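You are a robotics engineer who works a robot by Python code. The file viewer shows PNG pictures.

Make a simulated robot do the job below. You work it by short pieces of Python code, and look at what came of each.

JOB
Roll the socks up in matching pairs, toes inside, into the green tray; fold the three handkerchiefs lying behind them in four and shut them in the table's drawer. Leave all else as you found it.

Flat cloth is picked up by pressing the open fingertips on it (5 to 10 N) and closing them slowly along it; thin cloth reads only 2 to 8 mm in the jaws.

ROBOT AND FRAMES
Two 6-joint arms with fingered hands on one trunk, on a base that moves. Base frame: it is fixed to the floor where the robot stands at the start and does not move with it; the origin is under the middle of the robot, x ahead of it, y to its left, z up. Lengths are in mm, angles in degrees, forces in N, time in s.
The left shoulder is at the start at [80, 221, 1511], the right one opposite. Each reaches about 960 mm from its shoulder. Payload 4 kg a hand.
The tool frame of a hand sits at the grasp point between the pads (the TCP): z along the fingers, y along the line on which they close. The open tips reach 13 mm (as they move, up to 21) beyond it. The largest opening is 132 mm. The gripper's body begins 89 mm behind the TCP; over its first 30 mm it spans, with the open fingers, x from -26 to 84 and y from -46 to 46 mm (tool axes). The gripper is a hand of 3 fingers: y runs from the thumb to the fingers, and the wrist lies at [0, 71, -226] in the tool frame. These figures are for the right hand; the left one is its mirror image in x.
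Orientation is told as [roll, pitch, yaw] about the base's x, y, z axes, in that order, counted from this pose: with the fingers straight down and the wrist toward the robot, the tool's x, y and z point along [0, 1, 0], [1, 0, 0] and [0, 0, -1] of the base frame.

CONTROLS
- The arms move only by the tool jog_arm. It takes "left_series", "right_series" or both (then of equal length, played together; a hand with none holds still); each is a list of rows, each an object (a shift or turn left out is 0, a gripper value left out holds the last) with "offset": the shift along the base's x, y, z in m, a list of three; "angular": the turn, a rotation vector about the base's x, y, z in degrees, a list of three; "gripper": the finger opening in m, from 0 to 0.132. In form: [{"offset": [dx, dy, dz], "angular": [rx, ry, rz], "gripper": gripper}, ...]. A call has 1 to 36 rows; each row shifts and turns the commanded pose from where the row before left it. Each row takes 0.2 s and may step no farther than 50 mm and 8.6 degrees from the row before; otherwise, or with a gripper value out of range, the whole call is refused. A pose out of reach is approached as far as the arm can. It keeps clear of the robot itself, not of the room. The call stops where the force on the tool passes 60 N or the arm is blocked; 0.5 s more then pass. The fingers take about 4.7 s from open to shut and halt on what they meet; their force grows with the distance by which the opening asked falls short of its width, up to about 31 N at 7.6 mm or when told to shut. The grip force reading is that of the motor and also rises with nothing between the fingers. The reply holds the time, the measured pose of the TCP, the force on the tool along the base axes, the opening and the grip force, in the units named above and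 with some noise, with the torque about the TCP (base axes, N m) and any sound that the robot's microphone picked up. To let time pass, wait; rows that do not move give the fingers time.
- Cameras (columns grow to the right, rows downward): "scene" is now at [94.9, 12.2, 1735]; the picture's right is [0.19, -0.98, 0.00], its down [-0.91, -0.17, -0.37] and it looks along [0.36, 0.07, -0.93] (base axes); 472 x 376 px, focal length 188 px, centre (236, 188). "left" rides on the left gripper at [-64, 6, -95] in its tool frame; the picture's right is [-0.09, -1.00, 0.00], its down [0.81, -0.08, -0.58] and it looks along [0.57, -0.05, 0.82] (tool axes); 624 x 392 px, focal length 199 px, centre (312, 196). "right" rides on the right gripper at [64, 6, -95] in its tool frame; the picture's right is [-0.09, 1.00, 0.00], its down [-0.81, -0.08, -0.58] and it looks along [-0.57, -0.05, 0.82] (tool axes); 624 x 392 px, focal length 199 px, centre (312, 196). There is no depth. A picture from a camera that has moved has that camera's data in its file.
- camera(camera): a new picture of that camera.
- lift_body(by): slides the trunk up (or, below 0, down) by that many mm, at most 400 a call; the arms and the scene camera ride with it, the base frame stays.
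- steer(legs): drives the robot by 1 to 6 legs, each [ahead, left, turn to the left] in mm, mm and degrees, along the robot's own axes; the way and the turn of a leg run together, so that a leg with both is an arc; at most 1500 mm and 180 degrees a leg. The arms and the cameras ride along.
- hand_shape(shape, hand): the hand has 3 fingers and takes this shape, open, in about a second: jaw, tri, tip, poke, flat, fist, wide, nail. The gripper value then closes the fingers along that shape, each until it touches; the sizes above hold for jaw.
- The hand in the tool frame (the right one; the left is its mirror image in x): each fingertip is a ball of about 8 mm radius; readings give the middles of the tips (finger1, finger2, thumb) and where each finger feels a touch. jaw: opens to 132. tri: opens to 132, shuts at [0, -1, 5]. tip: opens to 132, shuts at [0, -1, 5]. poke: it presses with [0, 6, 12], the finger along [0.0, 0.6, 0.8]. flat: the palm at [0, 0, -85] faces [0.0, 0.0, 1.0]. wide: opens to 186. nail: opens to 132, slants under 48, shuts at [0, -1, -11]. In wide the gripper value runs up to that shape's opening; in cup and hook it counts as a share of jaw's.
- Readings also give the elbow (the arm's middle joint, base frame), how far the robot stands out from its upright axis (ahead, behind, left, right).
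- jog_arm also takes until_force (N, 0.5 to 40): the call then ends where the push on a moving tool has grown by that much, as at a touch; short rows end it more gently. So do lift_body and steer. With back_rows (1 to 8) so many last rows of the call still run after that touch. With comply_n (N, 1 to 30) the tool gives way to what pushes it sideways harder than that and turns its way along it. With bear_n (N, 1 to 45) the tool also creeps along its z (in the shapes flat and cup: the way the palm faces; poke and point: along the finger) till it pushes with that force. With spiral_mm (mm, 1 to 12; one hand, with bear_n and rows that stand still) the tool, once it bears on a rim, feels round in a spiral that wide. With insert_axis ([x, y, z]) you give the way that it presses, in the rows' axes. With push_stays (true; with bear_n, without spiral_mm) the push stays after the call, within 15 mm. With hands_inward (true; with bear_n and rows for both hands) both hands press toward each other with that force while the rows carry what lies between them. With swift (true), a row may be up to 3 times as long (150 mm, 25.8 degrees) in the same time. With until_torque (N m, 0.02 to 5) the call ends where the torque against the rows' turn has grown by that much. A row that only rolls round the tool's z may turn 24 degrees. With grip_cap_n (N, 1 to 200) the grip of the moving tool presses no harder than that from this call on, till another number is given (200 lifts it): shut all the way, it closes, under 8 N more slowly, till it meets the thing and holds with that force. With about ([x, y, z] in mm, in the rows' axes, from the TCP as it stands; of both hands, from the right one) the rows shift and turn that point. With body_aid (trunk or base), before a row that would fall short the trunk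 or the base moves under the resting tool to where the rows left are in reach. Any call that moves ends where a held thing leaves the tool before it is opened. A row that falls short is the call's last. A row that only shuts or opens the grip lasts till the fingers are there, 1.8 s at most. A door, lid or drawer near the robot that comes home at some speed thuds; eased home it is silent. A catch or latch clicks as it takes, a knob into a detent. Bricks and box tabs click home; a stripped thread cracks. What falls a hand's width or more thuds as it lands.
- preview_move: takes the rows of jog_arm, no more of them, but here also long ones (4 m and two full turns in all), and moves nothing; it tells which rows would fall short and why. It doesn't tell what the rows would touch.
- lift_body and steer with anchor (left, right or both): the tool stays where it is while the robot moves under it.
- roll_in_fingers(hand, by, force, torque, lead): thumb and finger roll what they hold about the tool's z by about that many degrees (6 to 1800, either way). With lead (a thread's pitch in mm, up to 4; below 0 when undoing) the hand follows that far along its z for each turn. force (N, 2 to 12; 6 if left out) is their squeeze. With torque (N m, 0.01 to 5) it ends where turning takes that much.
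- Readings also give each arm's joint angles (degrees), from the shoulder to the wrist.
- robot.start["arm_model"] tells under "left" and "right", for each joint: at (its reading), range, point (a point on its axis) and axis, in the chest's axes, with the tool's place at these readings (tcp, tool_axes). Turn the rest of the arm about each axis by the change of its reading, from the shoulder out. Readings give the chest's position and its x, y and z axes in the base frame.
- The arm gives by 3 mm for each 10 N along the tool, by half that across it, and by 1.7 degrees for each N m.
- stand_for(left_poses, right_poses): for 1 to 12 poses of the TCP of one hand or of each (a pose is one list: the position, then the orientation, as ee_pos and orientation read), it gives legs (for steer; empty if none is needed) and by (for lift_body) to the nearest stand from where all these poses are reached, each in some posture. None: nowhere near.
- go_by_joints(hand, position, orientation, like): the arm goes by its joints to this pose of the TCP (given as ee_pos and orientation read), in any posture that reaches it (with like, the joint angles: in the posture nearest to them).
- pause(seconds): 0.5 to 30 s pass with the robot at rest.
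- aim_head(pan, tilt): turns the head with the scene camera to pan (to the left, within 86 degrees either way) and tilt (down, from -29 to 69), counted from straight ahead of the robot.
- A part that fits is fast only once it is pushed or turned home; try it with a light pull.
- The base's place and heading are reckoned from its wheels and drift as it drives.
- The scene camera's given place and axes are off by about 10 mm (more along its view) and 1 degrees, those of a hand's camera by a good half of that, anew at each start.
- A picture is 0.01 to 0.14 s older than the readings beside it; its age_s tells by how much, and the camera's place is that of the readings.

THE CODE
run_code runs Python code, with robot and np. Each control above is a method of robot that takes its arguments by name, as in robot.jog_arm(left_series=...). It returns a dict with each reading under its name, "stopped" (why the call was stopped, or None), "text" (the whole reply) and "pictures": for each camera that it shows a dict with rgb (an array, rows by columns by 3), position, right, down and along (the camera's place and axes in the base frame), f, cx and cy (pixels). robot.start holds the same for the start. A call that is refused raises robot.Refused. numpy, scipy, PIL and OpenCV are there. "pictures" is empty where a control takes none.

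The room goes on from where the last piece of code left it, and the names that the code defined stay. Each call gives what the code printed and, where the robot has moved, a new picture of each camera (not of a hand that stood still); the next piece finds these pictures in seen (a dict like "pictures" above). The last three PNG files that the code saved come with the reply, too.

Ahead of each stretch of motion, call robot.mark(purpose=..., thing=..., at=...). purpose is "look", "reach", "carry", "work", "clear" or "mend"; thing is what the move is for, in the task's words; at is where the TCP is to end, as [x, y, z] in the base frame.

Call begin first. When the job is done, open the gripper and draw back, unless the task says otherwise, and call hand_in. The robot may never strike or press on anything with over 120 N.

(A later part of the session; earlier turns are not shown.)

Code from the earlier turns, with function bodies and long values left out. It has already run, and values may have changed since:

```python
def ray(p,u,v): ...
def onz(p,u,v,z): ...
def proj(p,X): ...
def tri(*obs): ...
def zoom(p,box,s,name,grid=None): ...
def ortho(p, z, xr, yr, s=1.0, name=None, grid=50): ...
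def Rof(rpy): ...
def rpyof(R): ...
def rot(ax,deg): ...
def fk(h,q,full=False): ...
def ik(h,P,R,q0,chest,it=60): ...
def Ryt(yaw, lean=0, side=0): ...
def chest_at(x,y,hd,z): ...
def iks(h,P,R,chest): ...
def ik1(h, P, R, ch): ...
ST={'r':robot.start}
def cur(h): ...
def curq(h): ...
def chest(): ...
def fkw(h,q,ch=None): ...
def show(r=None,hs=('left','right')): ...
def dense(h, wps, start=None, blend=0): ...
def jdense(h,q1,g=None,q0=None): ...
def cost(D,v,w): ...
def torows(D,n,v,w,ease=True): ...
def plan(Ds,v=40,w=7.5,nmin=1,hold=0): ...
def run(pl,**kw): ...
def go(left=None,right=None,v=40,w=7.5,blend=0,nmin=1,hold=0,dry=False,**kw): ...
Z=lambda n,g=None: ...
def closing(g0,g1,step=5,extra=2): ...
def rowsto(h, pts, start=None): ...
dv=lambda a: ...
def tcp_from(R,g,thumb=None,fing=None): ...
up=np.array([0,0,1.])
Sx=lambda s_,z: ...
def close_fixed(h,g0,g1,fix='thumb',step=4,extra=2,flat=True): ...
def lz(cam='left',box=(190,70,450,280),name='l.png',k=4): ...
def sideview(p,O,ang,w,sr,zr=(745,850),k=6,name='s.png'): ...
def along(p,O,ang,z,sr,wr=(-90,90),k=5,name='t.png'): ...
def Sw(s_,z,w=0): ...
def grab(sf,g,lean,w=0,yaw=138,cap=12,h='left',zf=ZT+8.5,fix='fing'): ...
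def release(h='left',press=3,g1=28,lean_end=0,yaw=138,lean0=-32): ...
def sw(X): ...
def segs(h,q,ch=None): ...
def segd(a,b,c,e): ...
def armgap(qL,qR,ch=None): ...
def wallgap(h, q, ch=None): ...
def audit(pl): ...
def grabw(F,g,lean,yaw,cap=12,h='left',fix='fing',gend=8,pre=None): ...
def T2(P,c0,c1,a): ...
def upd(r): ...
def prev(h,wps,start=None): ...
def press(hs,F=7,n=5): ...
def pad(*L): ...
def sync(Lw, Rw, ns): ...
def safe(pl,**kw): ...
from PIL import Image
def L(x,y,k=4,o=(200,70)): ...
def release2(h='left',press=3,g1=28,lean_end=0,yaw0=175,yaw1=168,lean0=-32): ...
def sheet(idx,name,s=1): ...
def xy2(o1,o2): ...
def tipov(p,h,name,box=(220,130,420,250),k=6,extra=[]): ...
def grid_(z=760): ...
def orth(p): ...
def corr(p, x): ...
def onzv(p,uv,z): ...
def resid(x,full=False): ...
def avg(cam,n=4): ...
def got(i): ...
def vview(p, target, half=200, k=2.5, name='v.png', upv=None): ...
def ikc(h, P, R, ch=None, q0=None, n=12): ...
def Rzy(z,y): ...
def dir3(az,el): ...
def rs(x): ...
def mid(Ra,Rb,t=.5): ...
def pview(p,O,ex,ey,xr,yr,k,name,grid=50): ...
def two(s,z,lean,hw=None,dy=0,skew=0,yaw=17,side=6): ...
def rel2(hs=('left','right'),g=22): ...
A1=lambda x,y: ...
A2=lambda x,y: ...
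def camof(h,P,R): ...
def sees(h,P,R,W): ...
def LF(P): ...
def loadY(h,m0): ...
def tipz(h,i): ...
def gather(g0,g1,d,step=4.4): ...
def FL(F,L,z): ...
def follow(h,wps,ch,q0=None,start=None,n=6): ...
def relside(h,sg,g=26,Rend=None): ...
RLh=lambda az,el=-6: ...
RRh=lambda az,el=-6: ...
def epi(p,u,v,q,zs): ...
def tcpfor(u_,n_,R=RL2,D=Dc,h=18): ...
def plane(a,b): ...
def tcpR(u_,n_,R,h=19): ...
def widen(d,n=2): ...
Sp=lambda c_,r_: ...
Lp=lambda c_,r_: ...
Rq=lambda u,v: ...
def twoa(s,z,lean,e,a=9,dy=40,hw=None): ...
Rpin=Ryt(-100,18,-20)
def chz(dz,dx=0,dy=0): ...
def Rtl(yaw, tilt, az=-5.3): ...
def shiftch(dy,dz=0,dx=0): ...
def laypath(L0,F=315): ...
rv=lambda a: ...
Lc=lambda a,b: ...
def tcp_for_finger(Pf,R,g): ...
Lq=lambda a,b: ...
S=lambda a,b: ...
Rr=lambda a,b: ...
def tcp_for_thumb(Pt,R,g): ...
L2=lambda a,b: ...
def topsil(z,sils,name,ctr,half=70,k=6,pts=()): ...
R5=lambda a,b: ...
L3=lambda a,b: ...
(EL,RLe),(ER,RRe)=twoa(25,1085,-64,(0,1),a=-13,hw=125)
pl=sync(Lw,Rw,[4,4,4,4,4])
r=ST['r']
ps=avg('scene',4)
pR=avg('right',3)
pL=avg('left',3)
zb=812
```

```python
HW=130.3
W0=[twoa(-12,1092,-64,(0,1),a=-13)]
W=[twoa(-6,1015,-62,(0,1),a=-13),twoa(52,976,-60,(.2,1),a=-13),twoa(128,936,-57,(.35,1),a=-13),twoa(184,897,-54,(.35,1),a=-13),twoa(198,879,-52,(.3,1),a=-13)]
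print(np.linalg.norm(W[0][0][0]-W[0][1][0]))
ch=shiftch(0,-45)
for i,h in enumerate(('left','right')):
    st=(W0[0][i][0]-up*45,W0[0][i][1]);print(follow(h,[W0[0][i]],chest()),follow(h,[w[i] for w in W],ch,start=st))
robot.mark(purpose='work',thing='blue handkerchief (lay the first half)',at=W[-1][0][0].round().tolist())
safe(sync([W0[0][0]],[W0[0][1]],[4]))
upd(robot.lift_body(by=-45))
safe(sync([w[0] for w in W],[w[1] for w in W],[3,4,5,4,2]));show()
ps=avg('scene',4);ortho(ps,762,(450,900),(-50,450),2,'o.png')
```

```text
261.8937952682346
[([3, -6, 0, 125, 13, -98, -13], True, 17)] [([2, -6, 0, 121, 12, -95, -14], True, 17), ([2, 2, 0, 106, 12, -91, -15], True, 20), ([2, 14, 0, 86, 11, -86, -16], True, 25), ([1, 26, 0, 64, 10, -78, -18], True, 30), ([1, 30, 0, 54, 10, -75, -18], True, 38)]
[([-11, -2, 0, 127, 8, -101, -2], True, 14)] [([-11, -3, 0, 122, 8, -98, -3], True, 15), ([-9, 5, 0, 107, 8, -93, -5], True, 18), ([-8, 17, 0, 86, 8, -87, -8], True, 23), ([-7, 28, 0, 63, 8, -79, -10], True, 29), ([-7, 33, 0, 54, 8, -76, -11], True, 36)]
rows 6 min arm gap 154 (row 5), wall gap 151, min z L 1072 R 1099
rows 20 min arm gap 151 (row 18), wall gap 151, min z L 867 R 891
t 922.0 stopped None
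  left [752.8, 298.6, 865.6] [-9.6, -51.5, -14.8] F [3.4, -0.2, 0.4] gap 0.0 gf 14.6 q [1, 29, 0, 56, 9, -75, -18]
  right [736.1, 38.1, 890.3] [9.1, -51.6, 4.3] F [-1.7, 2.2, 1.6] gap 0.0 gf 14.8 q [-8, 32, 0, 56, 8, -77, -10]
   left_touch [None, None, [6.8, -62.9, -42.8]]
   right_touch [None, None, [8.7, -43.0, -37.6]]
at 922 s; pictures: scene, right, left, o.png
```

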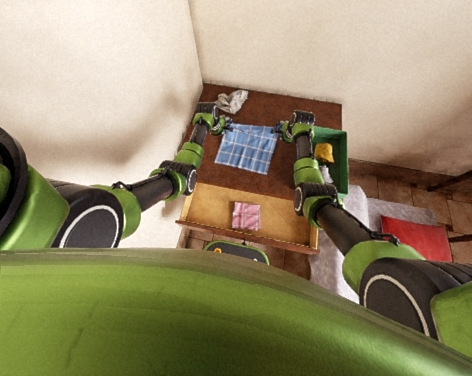

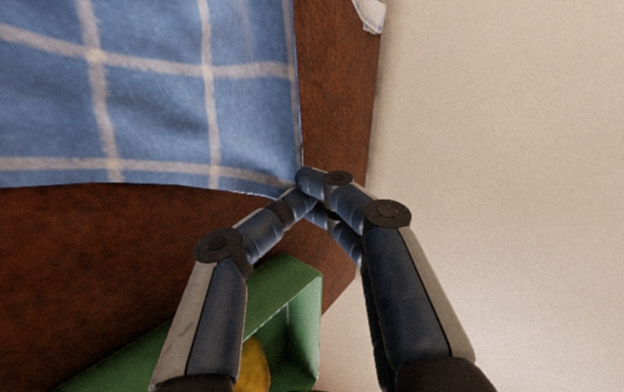

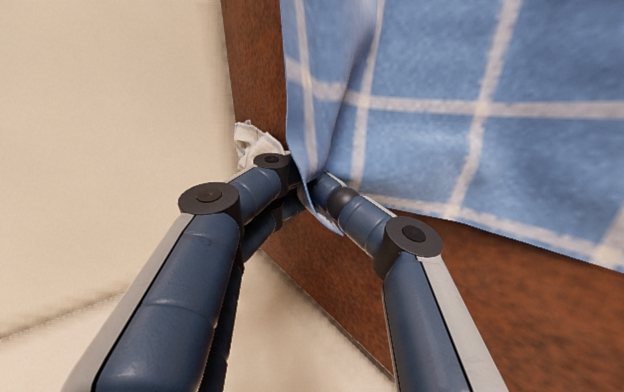

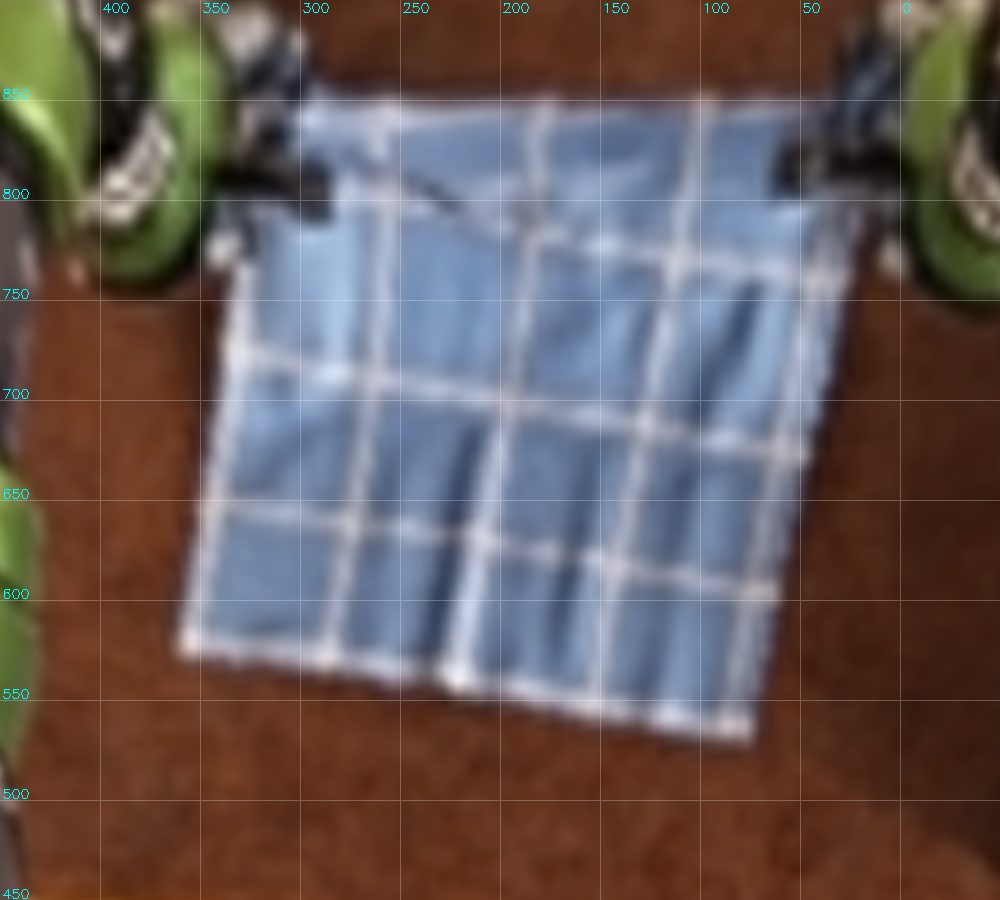

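```python
PL,RL_=cur('left');PR,RR_=cur('right')
EL=np.array([605.5,334.5,784.]);ER=np.array([540.5,80.5,786.])
def foldback(PL,PR,EL,ER,yw,prof):
    Lw=[];Rw=[]
    for tx,tz,le in prof:
        l=PL+(EL-PL)*[tx,tx,tz];r_=PR+(ER-PR)*[tx,tx,tz]
        d=np.linalg.norm(l-r_);dmax=np.linalg.norm(PL-PR)
        if d>dmax: m=(l+r_)/2;l=m+(l-m)*dmax/d;r_=m+(r_-m)*dmax/d
        y=-5.3+(yw+5.3)*tx
        Lw.append((l,Ryt(y-17,le,6)));Rw.append((r_,Ryt(y+17,le,-6)))
    return Lw,Rw
Lw,Rw=foldback(PL,PR,EL,ER,-8.7,[(.35,.08,-49),(.66,.33,-44),(.87,.68,-38),(.96,.88,-36),(1,1,-34)])
for l,r_ in zip(Lw,Rw): print(l[0].round(),r_[0].round(),np.linalg.norm(l[0]-r_[0]).round(1))
robot.mark(purpose='work',thing='blue handkerchief (first fold)',at=EL.round().tolist())
safe(sync(Lw,Rw,[4,4,3,2,2]));show()
ps=avg('scene',4);ortho(ps,764,(450,850),(-20,480),2,'o.png')
pL=avg('left',2);pR=avg('right',2)
Image.fromarray(np.vstack([pL['rgb'][0:300,130:500],pR['rgb'][0:300,130:500]]).astype(np.uint8)).resize((740,1200)).save('h.png')
```

```text
[701. 311. 859.] [668.  53. 882.] 261.4
[656. 322. 839.] [607.  66. 856.] 261.3
[625. 330. 810.] [566.  75. 819.] 261.7
[611. 333. 794.] [548.  79. 799.] 262.0
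[606. 334. 784.] [540.  80. 786.] 262.2
rows 17 min arm gap 142 (row 15), wall gap 147, min z L 784 R 786
t 926.4 stopped None
  left [605.4, 334.5, 784.3] [-7.3, -33.8, -21.5] F [3.2, 0.6, 0.2] gap 0.0 gf 15.5 q [2, 16, 0, 68, 3, -92, -22]
  right [540.6, 80.1, 786.3] [7.5, -33.8, 4.3] F [-0.9, 0.7, 1.0] gap 0.0 gf 14.9 q [-15, 11, 0, 75, 6, -92, 0]
   left_touch [None, None, [6.8, -62.9, -42.8]]
   right_touch [None, None, [8.7, -43.0, -37.6]]
at 926 s; pictures: scene, right, left, o.png, h.png
```

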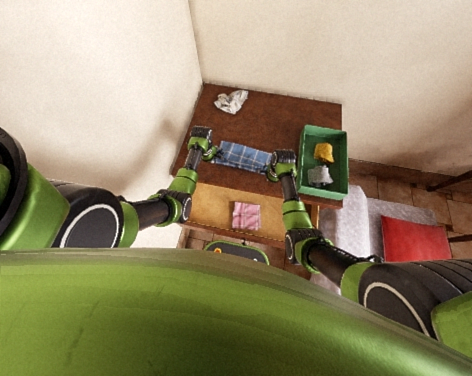

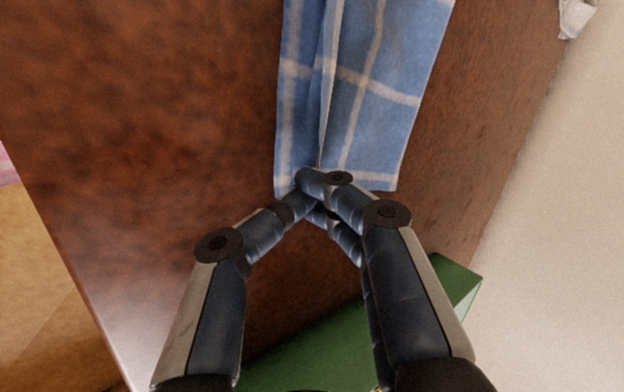

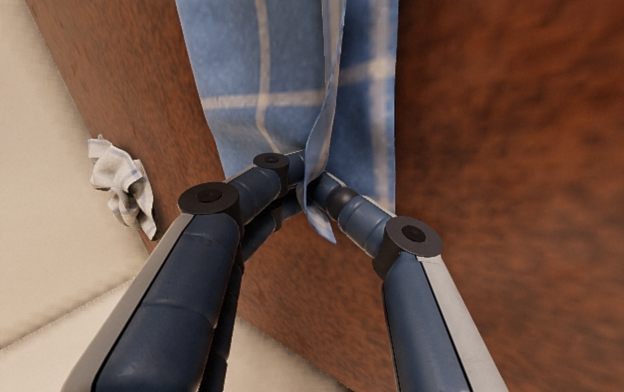

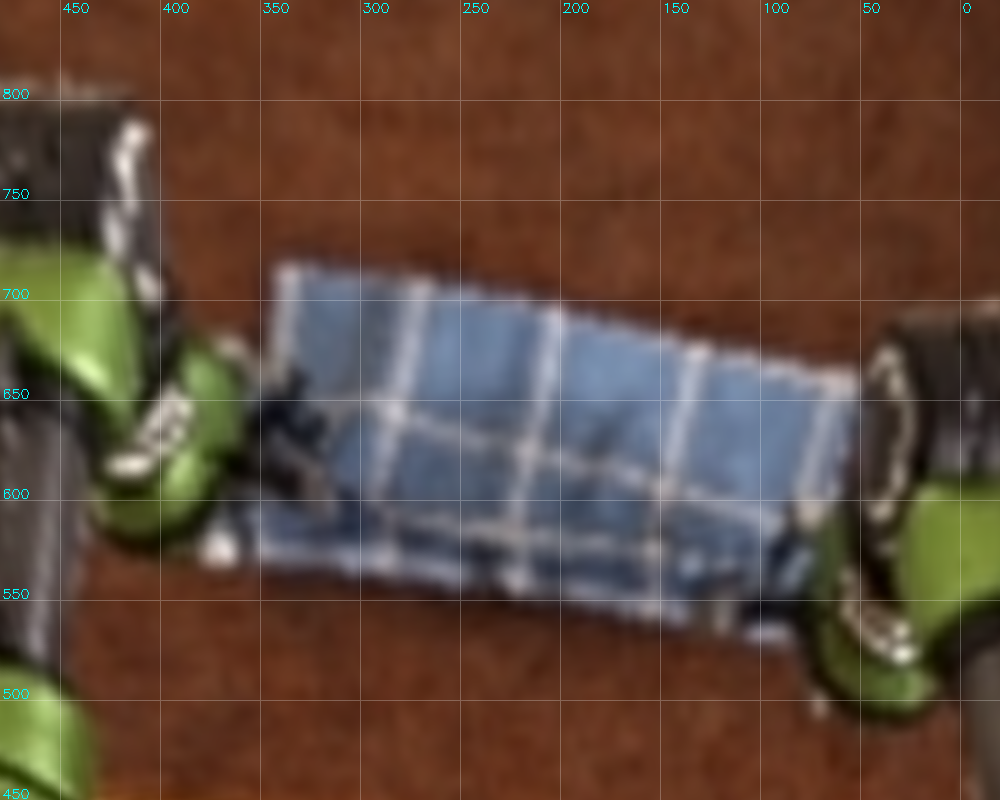

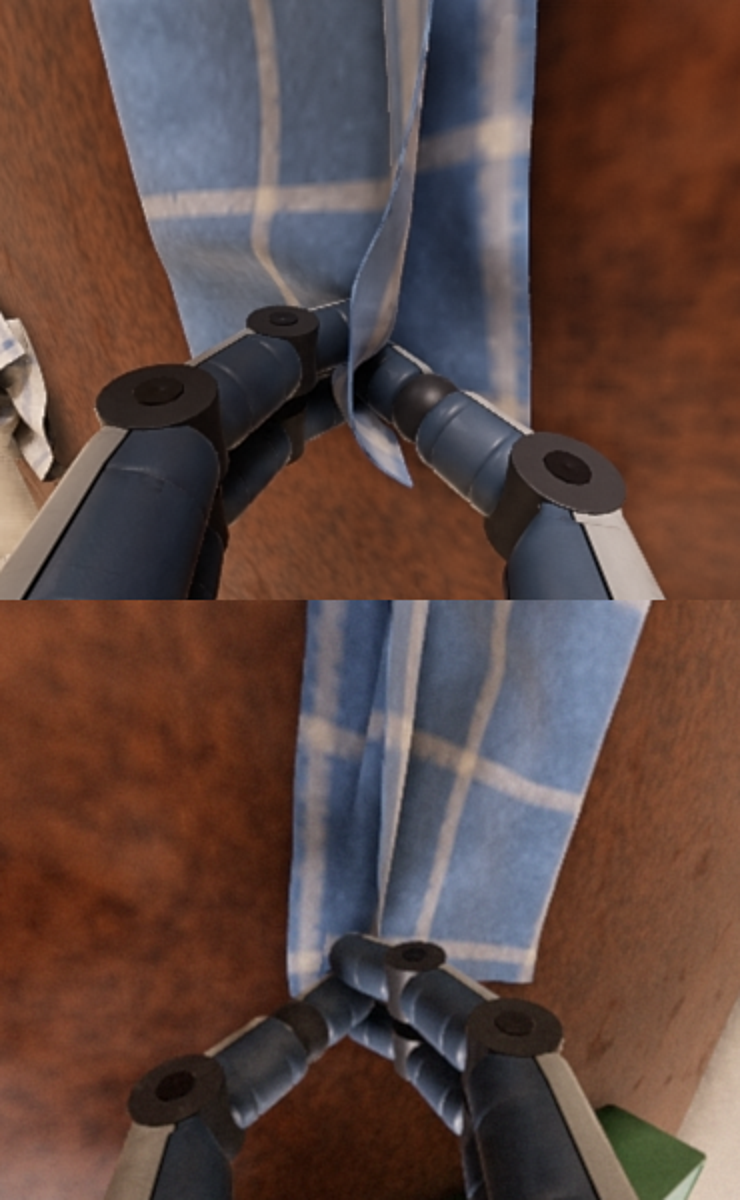

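```python
robot.mark(purpose='clear',thing='blue handkerchief',at=(cur('left')[0]+[-30,30,64]).round().tolist())
rel2();show()
ps=avg('scene',4); ortho(ps,763,(450,850),(-20,480),2,'o.png')
pL=avg('left',2);pR=avg('right',2)
a=ortho(pL,763,(500,780),(120,420),2.5,'ol.png');b=ortho(pR,763,(470,750),(0,300),2.5,'or.png')
```

```text
t 928.3 stopped None
  left [576.0, 365.6, 847.9] [-7.3, -33.8, -21.5] F [2.8, 0.7, -0.5] gap 23.1 gf 0.0 q [6, 9, 0, 87, 3, -104, -25]
  right [506.5, 55.4, 849.8] [7.5, -33.8, 4.3] F [-0.8, 1.0, 1.2] gap 22.0 gf 0.0 q [-12, 4, 0, 94, 6, -104, -2]
   left_touch [None, None, [6.8, -62.9, -42.8]]
   right_touch [None, None, [8.7, -43.0, -37.6]]
at 928 s; pictures: scene, right, left, o.png, ol.png, or.png
```

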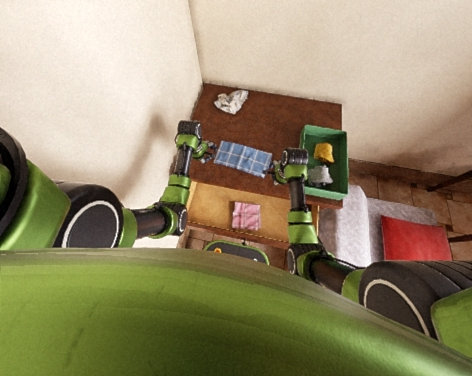

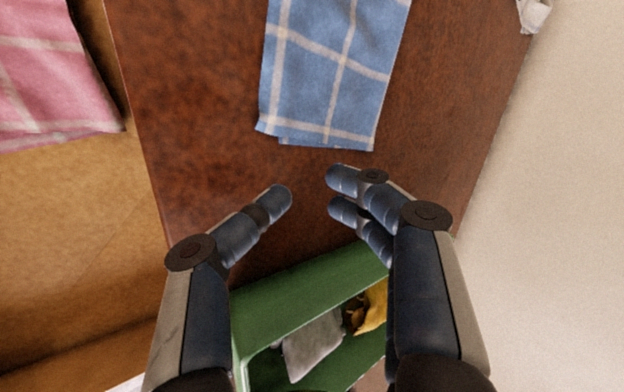

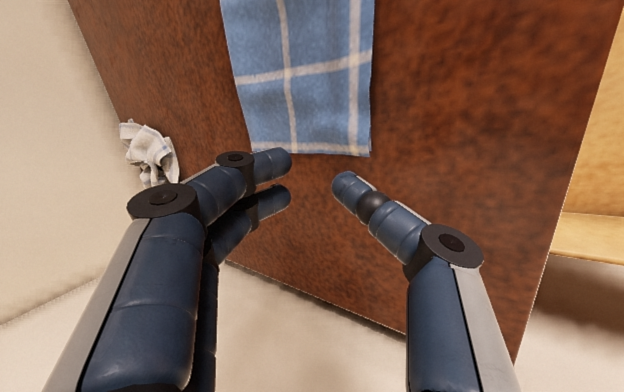

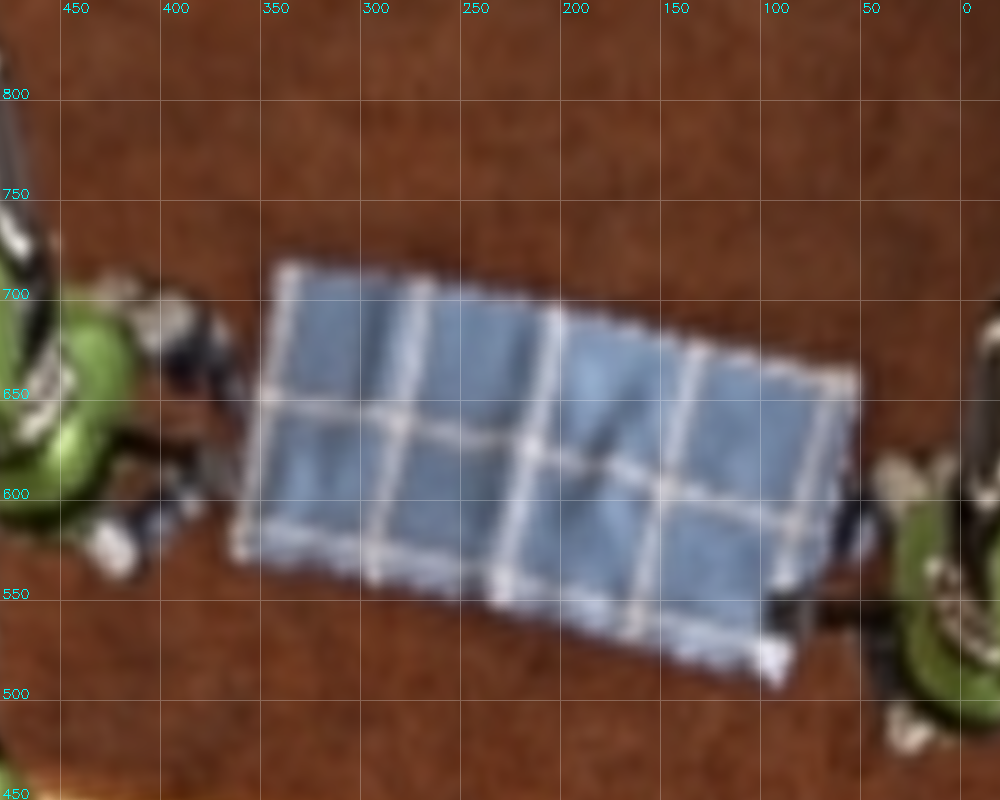

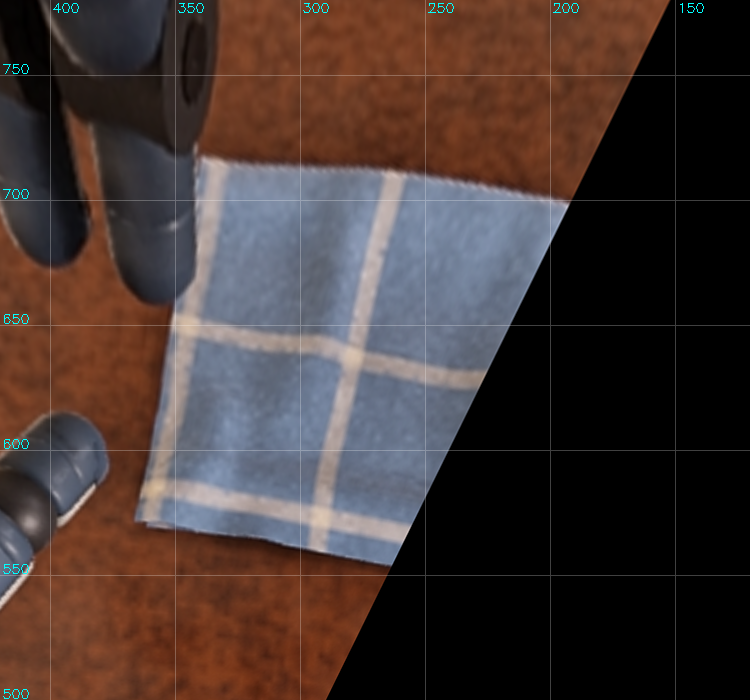

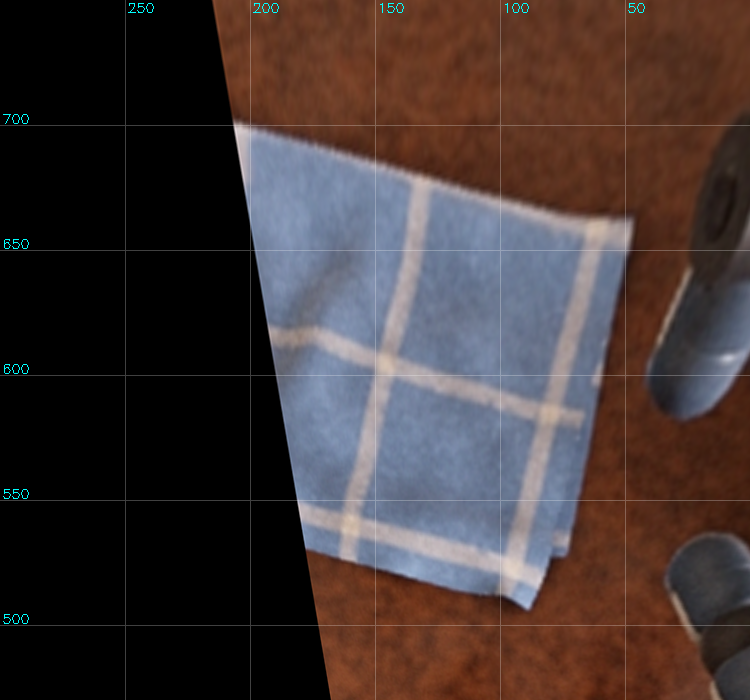

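```python
Pm=np.array([624,217.5,777.]);Rm=Ryt(79,-1.2,0);G0=70
RR0=cur('right')[1]
Lw=[(np.array([612,290,868.]),Rtl(42,24),G0),(Pm+up*92,Rm,G0)]
Rw=[(np.array([545,20,915.]),mid(RR0,Rpin,.45),0),(np.array([607,-50,983.]),Rpin,0)]
print(follow('left',[w[:2] for w in Lw],chest()),follow('right',[w[:2] for w in Rw],chest()))
robot.mark(purpose='reach',thing='blue handkerchief (middle of the strip)',at=Pm.round().tolist())
safe(plan({'left':dense('left',Lw,blend=30),'right':dense('right',Rw,blend=30)}))
upd(robot.lift_body(by=-65));show();print(chest()[0])
pL=avg('left',3)
ortho(pL,765,(490,740),(50,380),3,'ol.png')
print([tipz('left',i) for i in range(3)])
```

```text
[([-2, 18, 0, 79, 29, -100, 48], True, 8), ([-8, 32, 0, 57, 39, -88, 92], True, 17)] [([-1, 13, 0, 92, 36, -111, 38], True, 4), ([11, 21, 0, 86, 60, -94, 84], True, 5)]
rows 16 min arm gap 178 (row 4), wall gap 125, min z L 849 R 855
t 934.3 stopped None
  left [624.1, 217.2, 804.7] [0.2, -1.2, 79.1] F [0.4, -0.4, 0.4] gap 70.0 gf 0.0 q [-8, 32, 0, 58, 39, -88, 92]
  right [607.3, -50.0, 918.1] [20.8, 16.9, -93.4] F [-0.6, 0.6, 1.0] gap 0.0 gf 3.7 q [11, 21, 0, 87, 60, -95, 84]
   left_touch [None, None, [6.8, -62.9, -42.8]]
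   right_touch [None, None, [8.7, -43.0, -37.6]]
[ -18.3  204.6 1371.6]
[array([643.9, 257.6, 799.8]), array([620. , 261.4, 800.1]), array([616. , 173.8, 800. ])]
at 935 s; pictures: scene, right, left, ol.png
```

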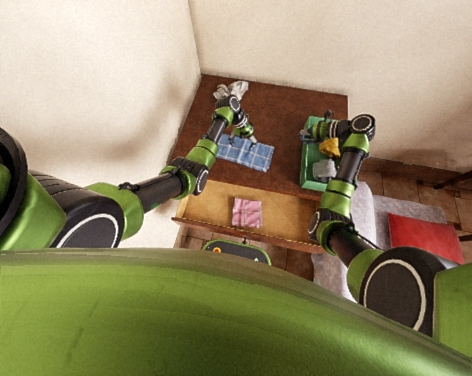

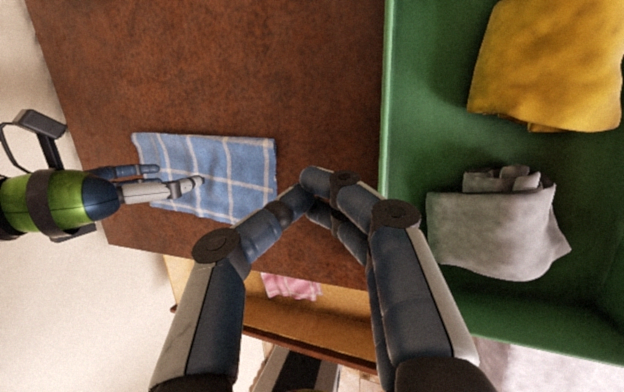

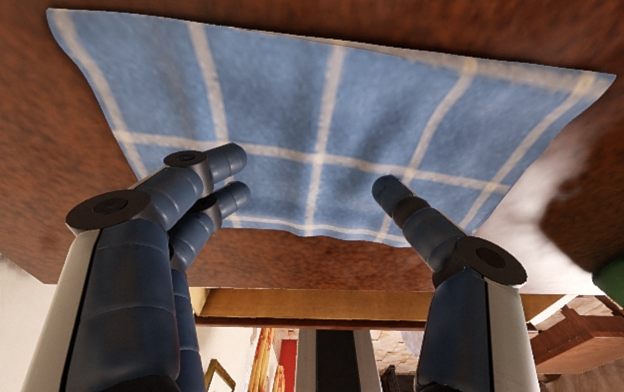

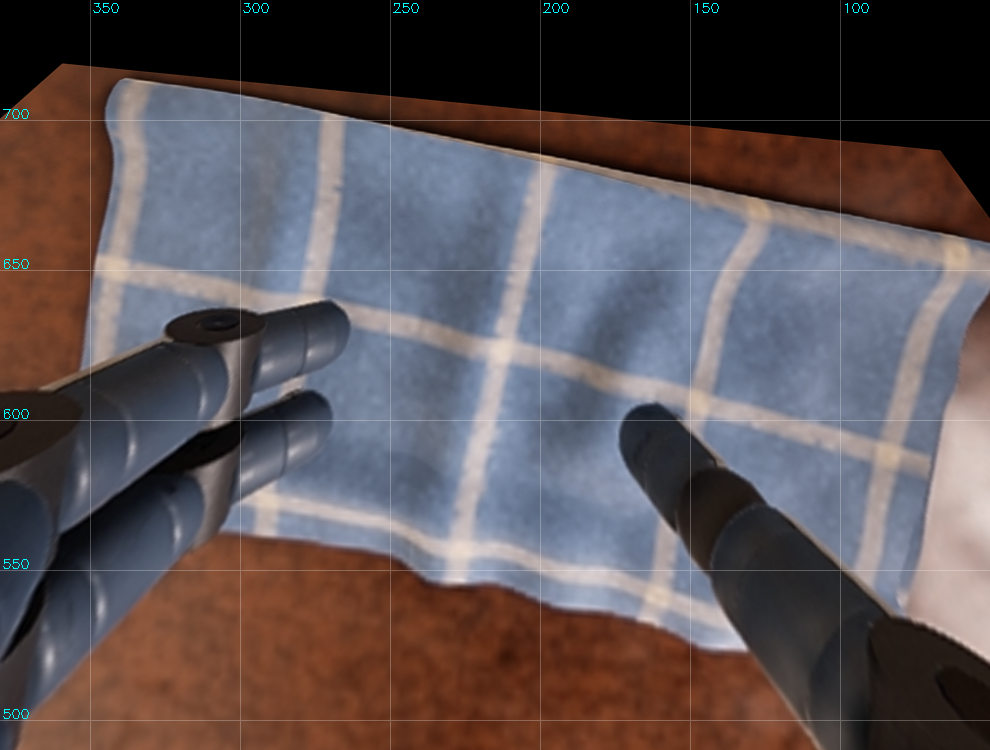

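```python
mL0=np.array(ST['r']['left_moment']);fL0=np.array(ST['r']['left_wrist_force'])
Pm=np.array([620,212.3,777.]);Rm=Ryt(78.7,-1.2,0)
run(sync([(Pm+up*8,Rm),(Pm,Rm)],None,[2,1]))
robot.mark(purpose='work',thing='blue handkerchief (pinch up the middle)',at=[616,190,773])
press(['left'],8);print('load',loadY('left',mL0));show(hs=['left']);print([tipz('left',i) for i in range(3)])
```

```text
load (8.4, array([  7., -43.]))
t 939.6 stopped None
  left [621.2, 212.1, 774.4] [-0.4, -0.8, 78.3] F [-1.4, 0.8, 8.4] gap 69.3 gf 0.0 q [-8, 32, 0, 52, 39, -84, 88]
   left_touch [None, None, [6.8, -62.9, -42.8]]
   right_touch [None, None, [8.7, -43.0, -37.6]]
[array([641.6, 252.2, 769.3]), array([617.7, 256.3, 769.4]), array([612.6, 168.8, 770. ])]
at 940 s; pictures: scene, left
```

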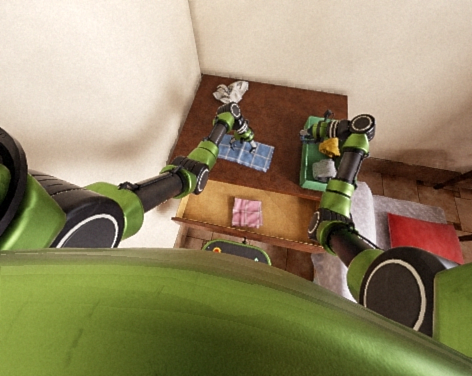

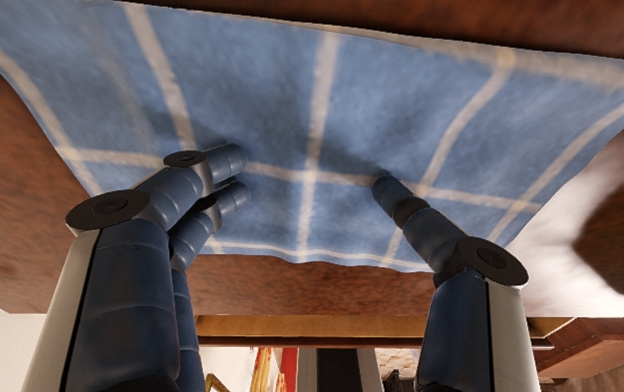

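```python
axl=dv(78.7+90)
upd(robot.jog_arm(left_series=[{'angular':(axl*1.1).tolist()}]+Z(3),bear_n=9));print('load',loadY('left',mL0));show(hs=['left']);print([tipz('left',i) for i in range(3)])
```

```text
load (7.5, array([-1., 37.]))
t 942.8 stopped None
  left [621.4, 212.2, 774.1] [-0.2, -0.5, 78.3] F [-0.9, -0.2, 7.5] gap 70.0 gf 0.0 q [-8, 32, 0, 52, 40, -84, 88]
   left_touch [None, None, [6.8, -62.9, -42.8]]
   right_touch [None, None, [8.7, -43.0, -37.6]]
[array([641.8, 252.3, 768.7]), array([617.9, 256.4, 768.9]), array([612.9, 168.2, 769.5])]
at 943 s; pictures: scene
```

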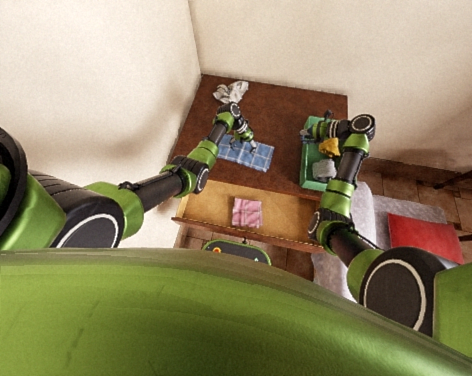

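```python
dd=-dv(78.7)
def stage(g0,g1,corr,F=10):
    rows=gather(g0,g1,dd)
    rows[0]['angular']=(axl*corr).tolist()
    upd(robot.jog_arm(left_series=rows,bear_n=F,grip_cap_n=20))
    Fz,c=loadY('left',mL0);r=ST['r'];print(g1,'F',Fz,'c',c,'gap',r['left_finger_gap'],'Fxy',r['left_wrist_force'][:2],[tipz('left',i).tolist() for i in (0,1,2)])
    return Fz,c[1]
upd(robot.jog_arm(left_series=[{'angular':(axl*-0.5).tolist()}]+Z(1),bear_n=10));print('load',loadY('left',mL0))
Fz,c=loadY('left',mL0);c=c[1]
Fz,c=stage(70,57,-c*Fz/1000*1.7)
pL=avg('left',2);zoom(pL,(100,0,560,300),2.2,'zl.png')
```

```text
load (10.5, array([2., 1.]))
57 F 8.2 c [ 2. -8.] gap 29.9 Fxy [-0.2, 1.7] [[637.2, 225.2, 768.8], [613.3, 229.8, 769.7], [617.5, 190.1, 771.3]]
at 947 s; pictures: scene, left, zl.png
```

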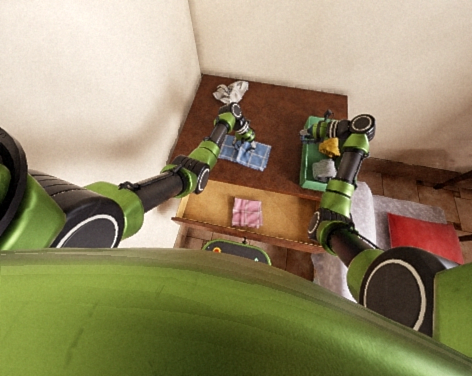

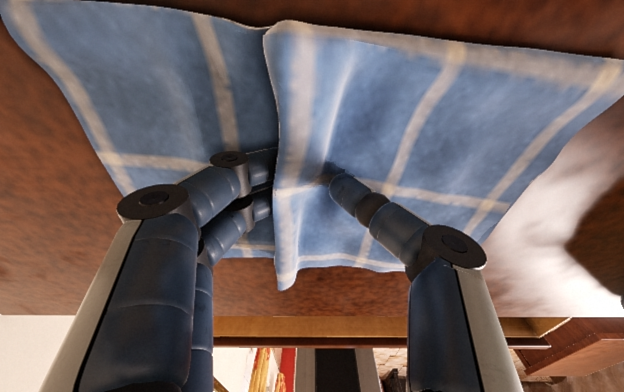

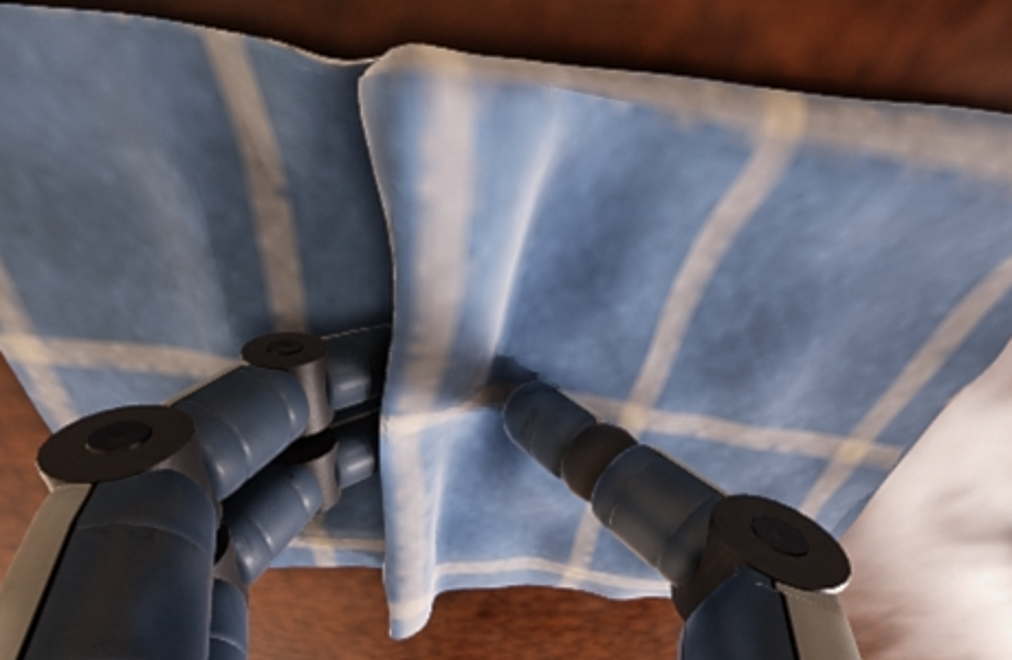

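```python
pL=avg('left',3);pR=avg('right',3)
ortho(pL,765,(490,740),(50,380),3,'ol.png');ortho(pR,764,(470,750),(20,380),2.6,'or.png');show(hs=['left'])
```

```text
t 947.1 stopped None
  left [621.0, 207.1, 773.1] [-0.3, -0.7, 78.3] F [-0.2, 1.7, 8.2] gap 29.9 gf 2.2 q [-8, 32, 0, 51, 40, -83, 88]
   left_touch [None, None, [6.8, -62.9, -42.8]]
   right_touch [None, None, [8.7, -43.0, -37.6]]
at 950 s; pictures: ol.png, or.png
```

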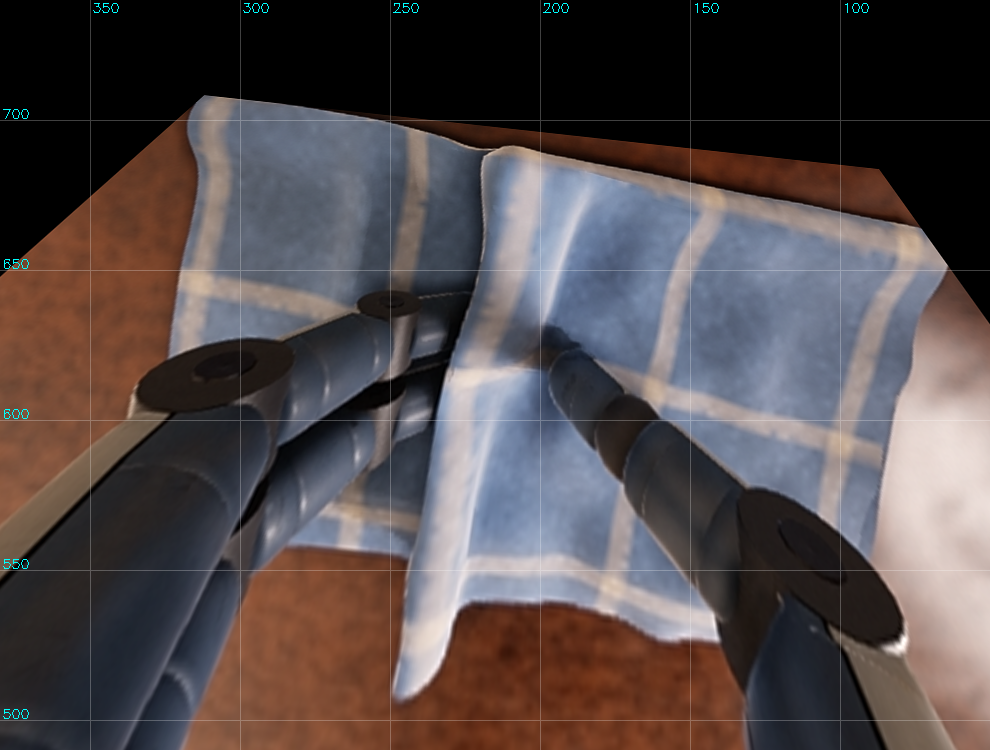

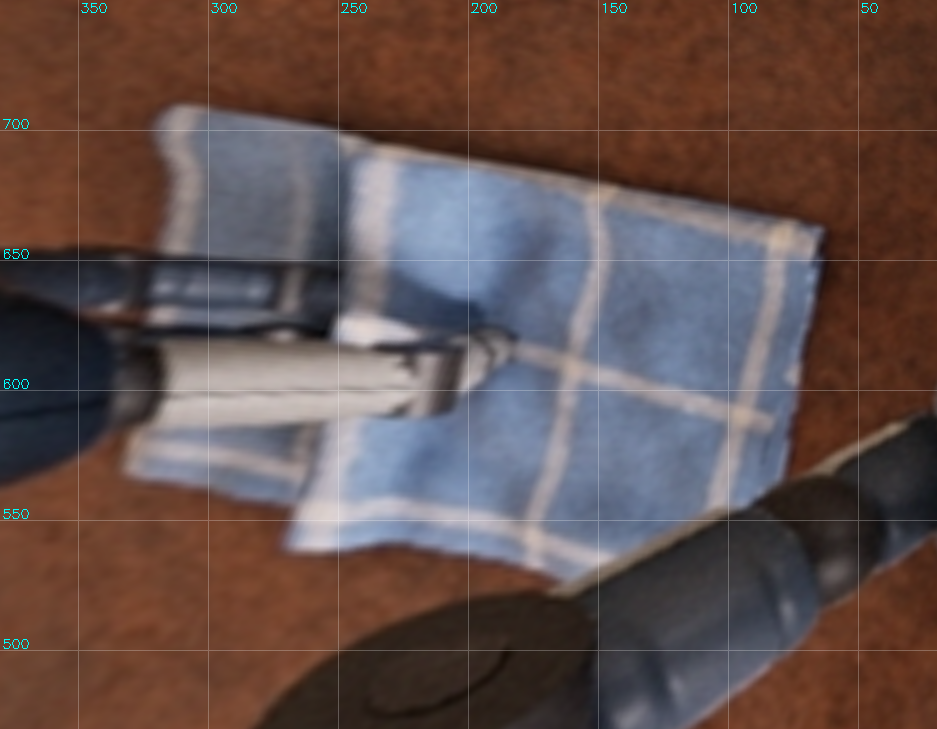

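```python
rows=closing(57,0,6,3);rows[2]['angular']=(axl*-0.3).tolist();rows[5]['angular']=(axl*-0.4).tolist()
upd(robot.jog_arm(left_series=rows,bear_n=7,grip_cap_n=18));show(hs=['left']);print(loadY('left',mL0))
pL=avg('left',2);zoom(pL,(100,0,560,300),2.2,'zl.png')
```

```text
t 956.9 stopped None
  left [619.9, 205.4, 772.2] [-0.1, -1.5, 78.4] F [-0.7, -0.2, 7.5] gap 10.1 gf 17.6 q [-9, 32, 0, 51, 39, -83, 89]
   left_touch [None, None, [6.8, -62.9, -42.8]]
   right_touch [None, None, [8.7, -43.0, -37.6]]
(7.5, array([6., 3.]))
at 957 s; pictures: scene, left, zl.png
```

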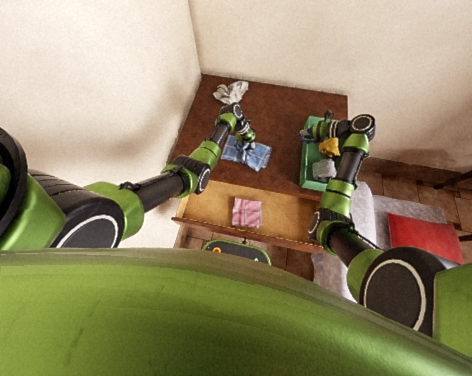

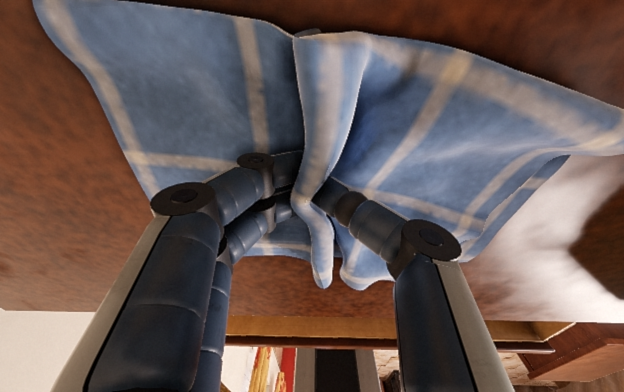

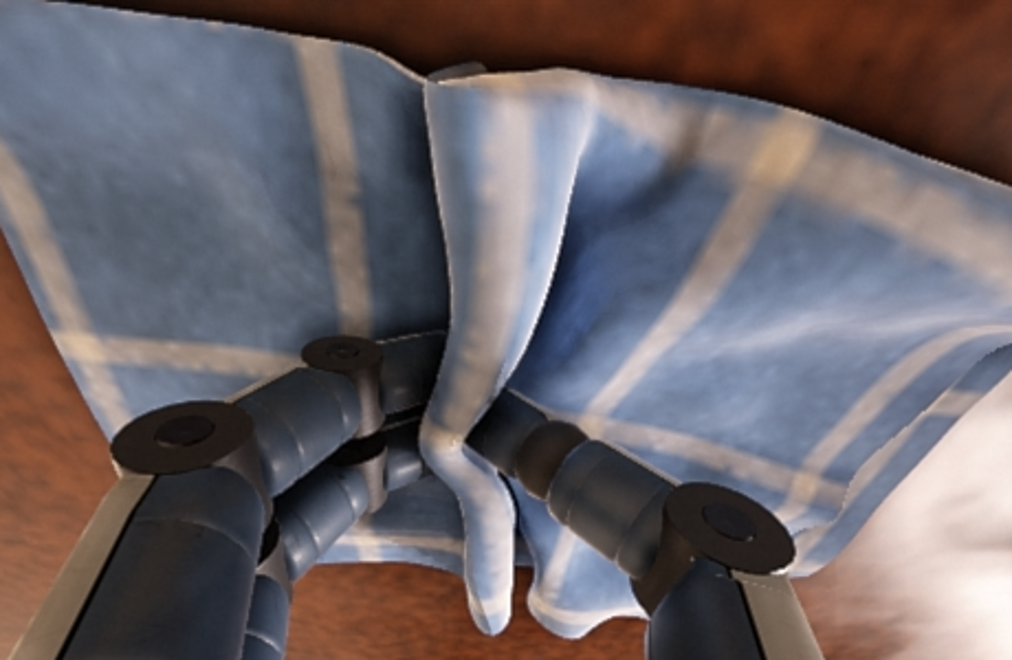

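```python
PL,RL_=cur('left')
robot.mark(purpose='work',thing='blue handkerchief (second fold)',at=(PL+[0,0,150]).round().tolist())
rows=[{'offset':[0,0,d/1000]} for d in (5,8,11,14,16,18,20,20,20,18)]
upd(robot.jog_arm(left_series=rows));show(hs=['left'])
pL=avg('left',2);pR=avg('right',3);ps=avg('scene',3)
zoom(pL,(150,0,480,300),3,'zl.png');f=vview(pR,(620,205,870),(130,130),3.6,'v.png');zoom(ps,(190,100,320,210),7,'zs.png')
```

```text
t 959.9 stopped None
  left [619.3, 206.2, 919.9] [-0.1, -1.5, 78.3] F [0.2, -0.2, -0.4] gap 9.2 gf 17.8 q [-9, 32, 0, 77, 40, -102, 104]
   left_touch [None, None, [6.8, -62.9, -42.8]]
   right_touch [None, None, [8.7, -43.0, -37.6]]
at 961 s; pictures: scene, left, zl.png, v.png, zs.png
```

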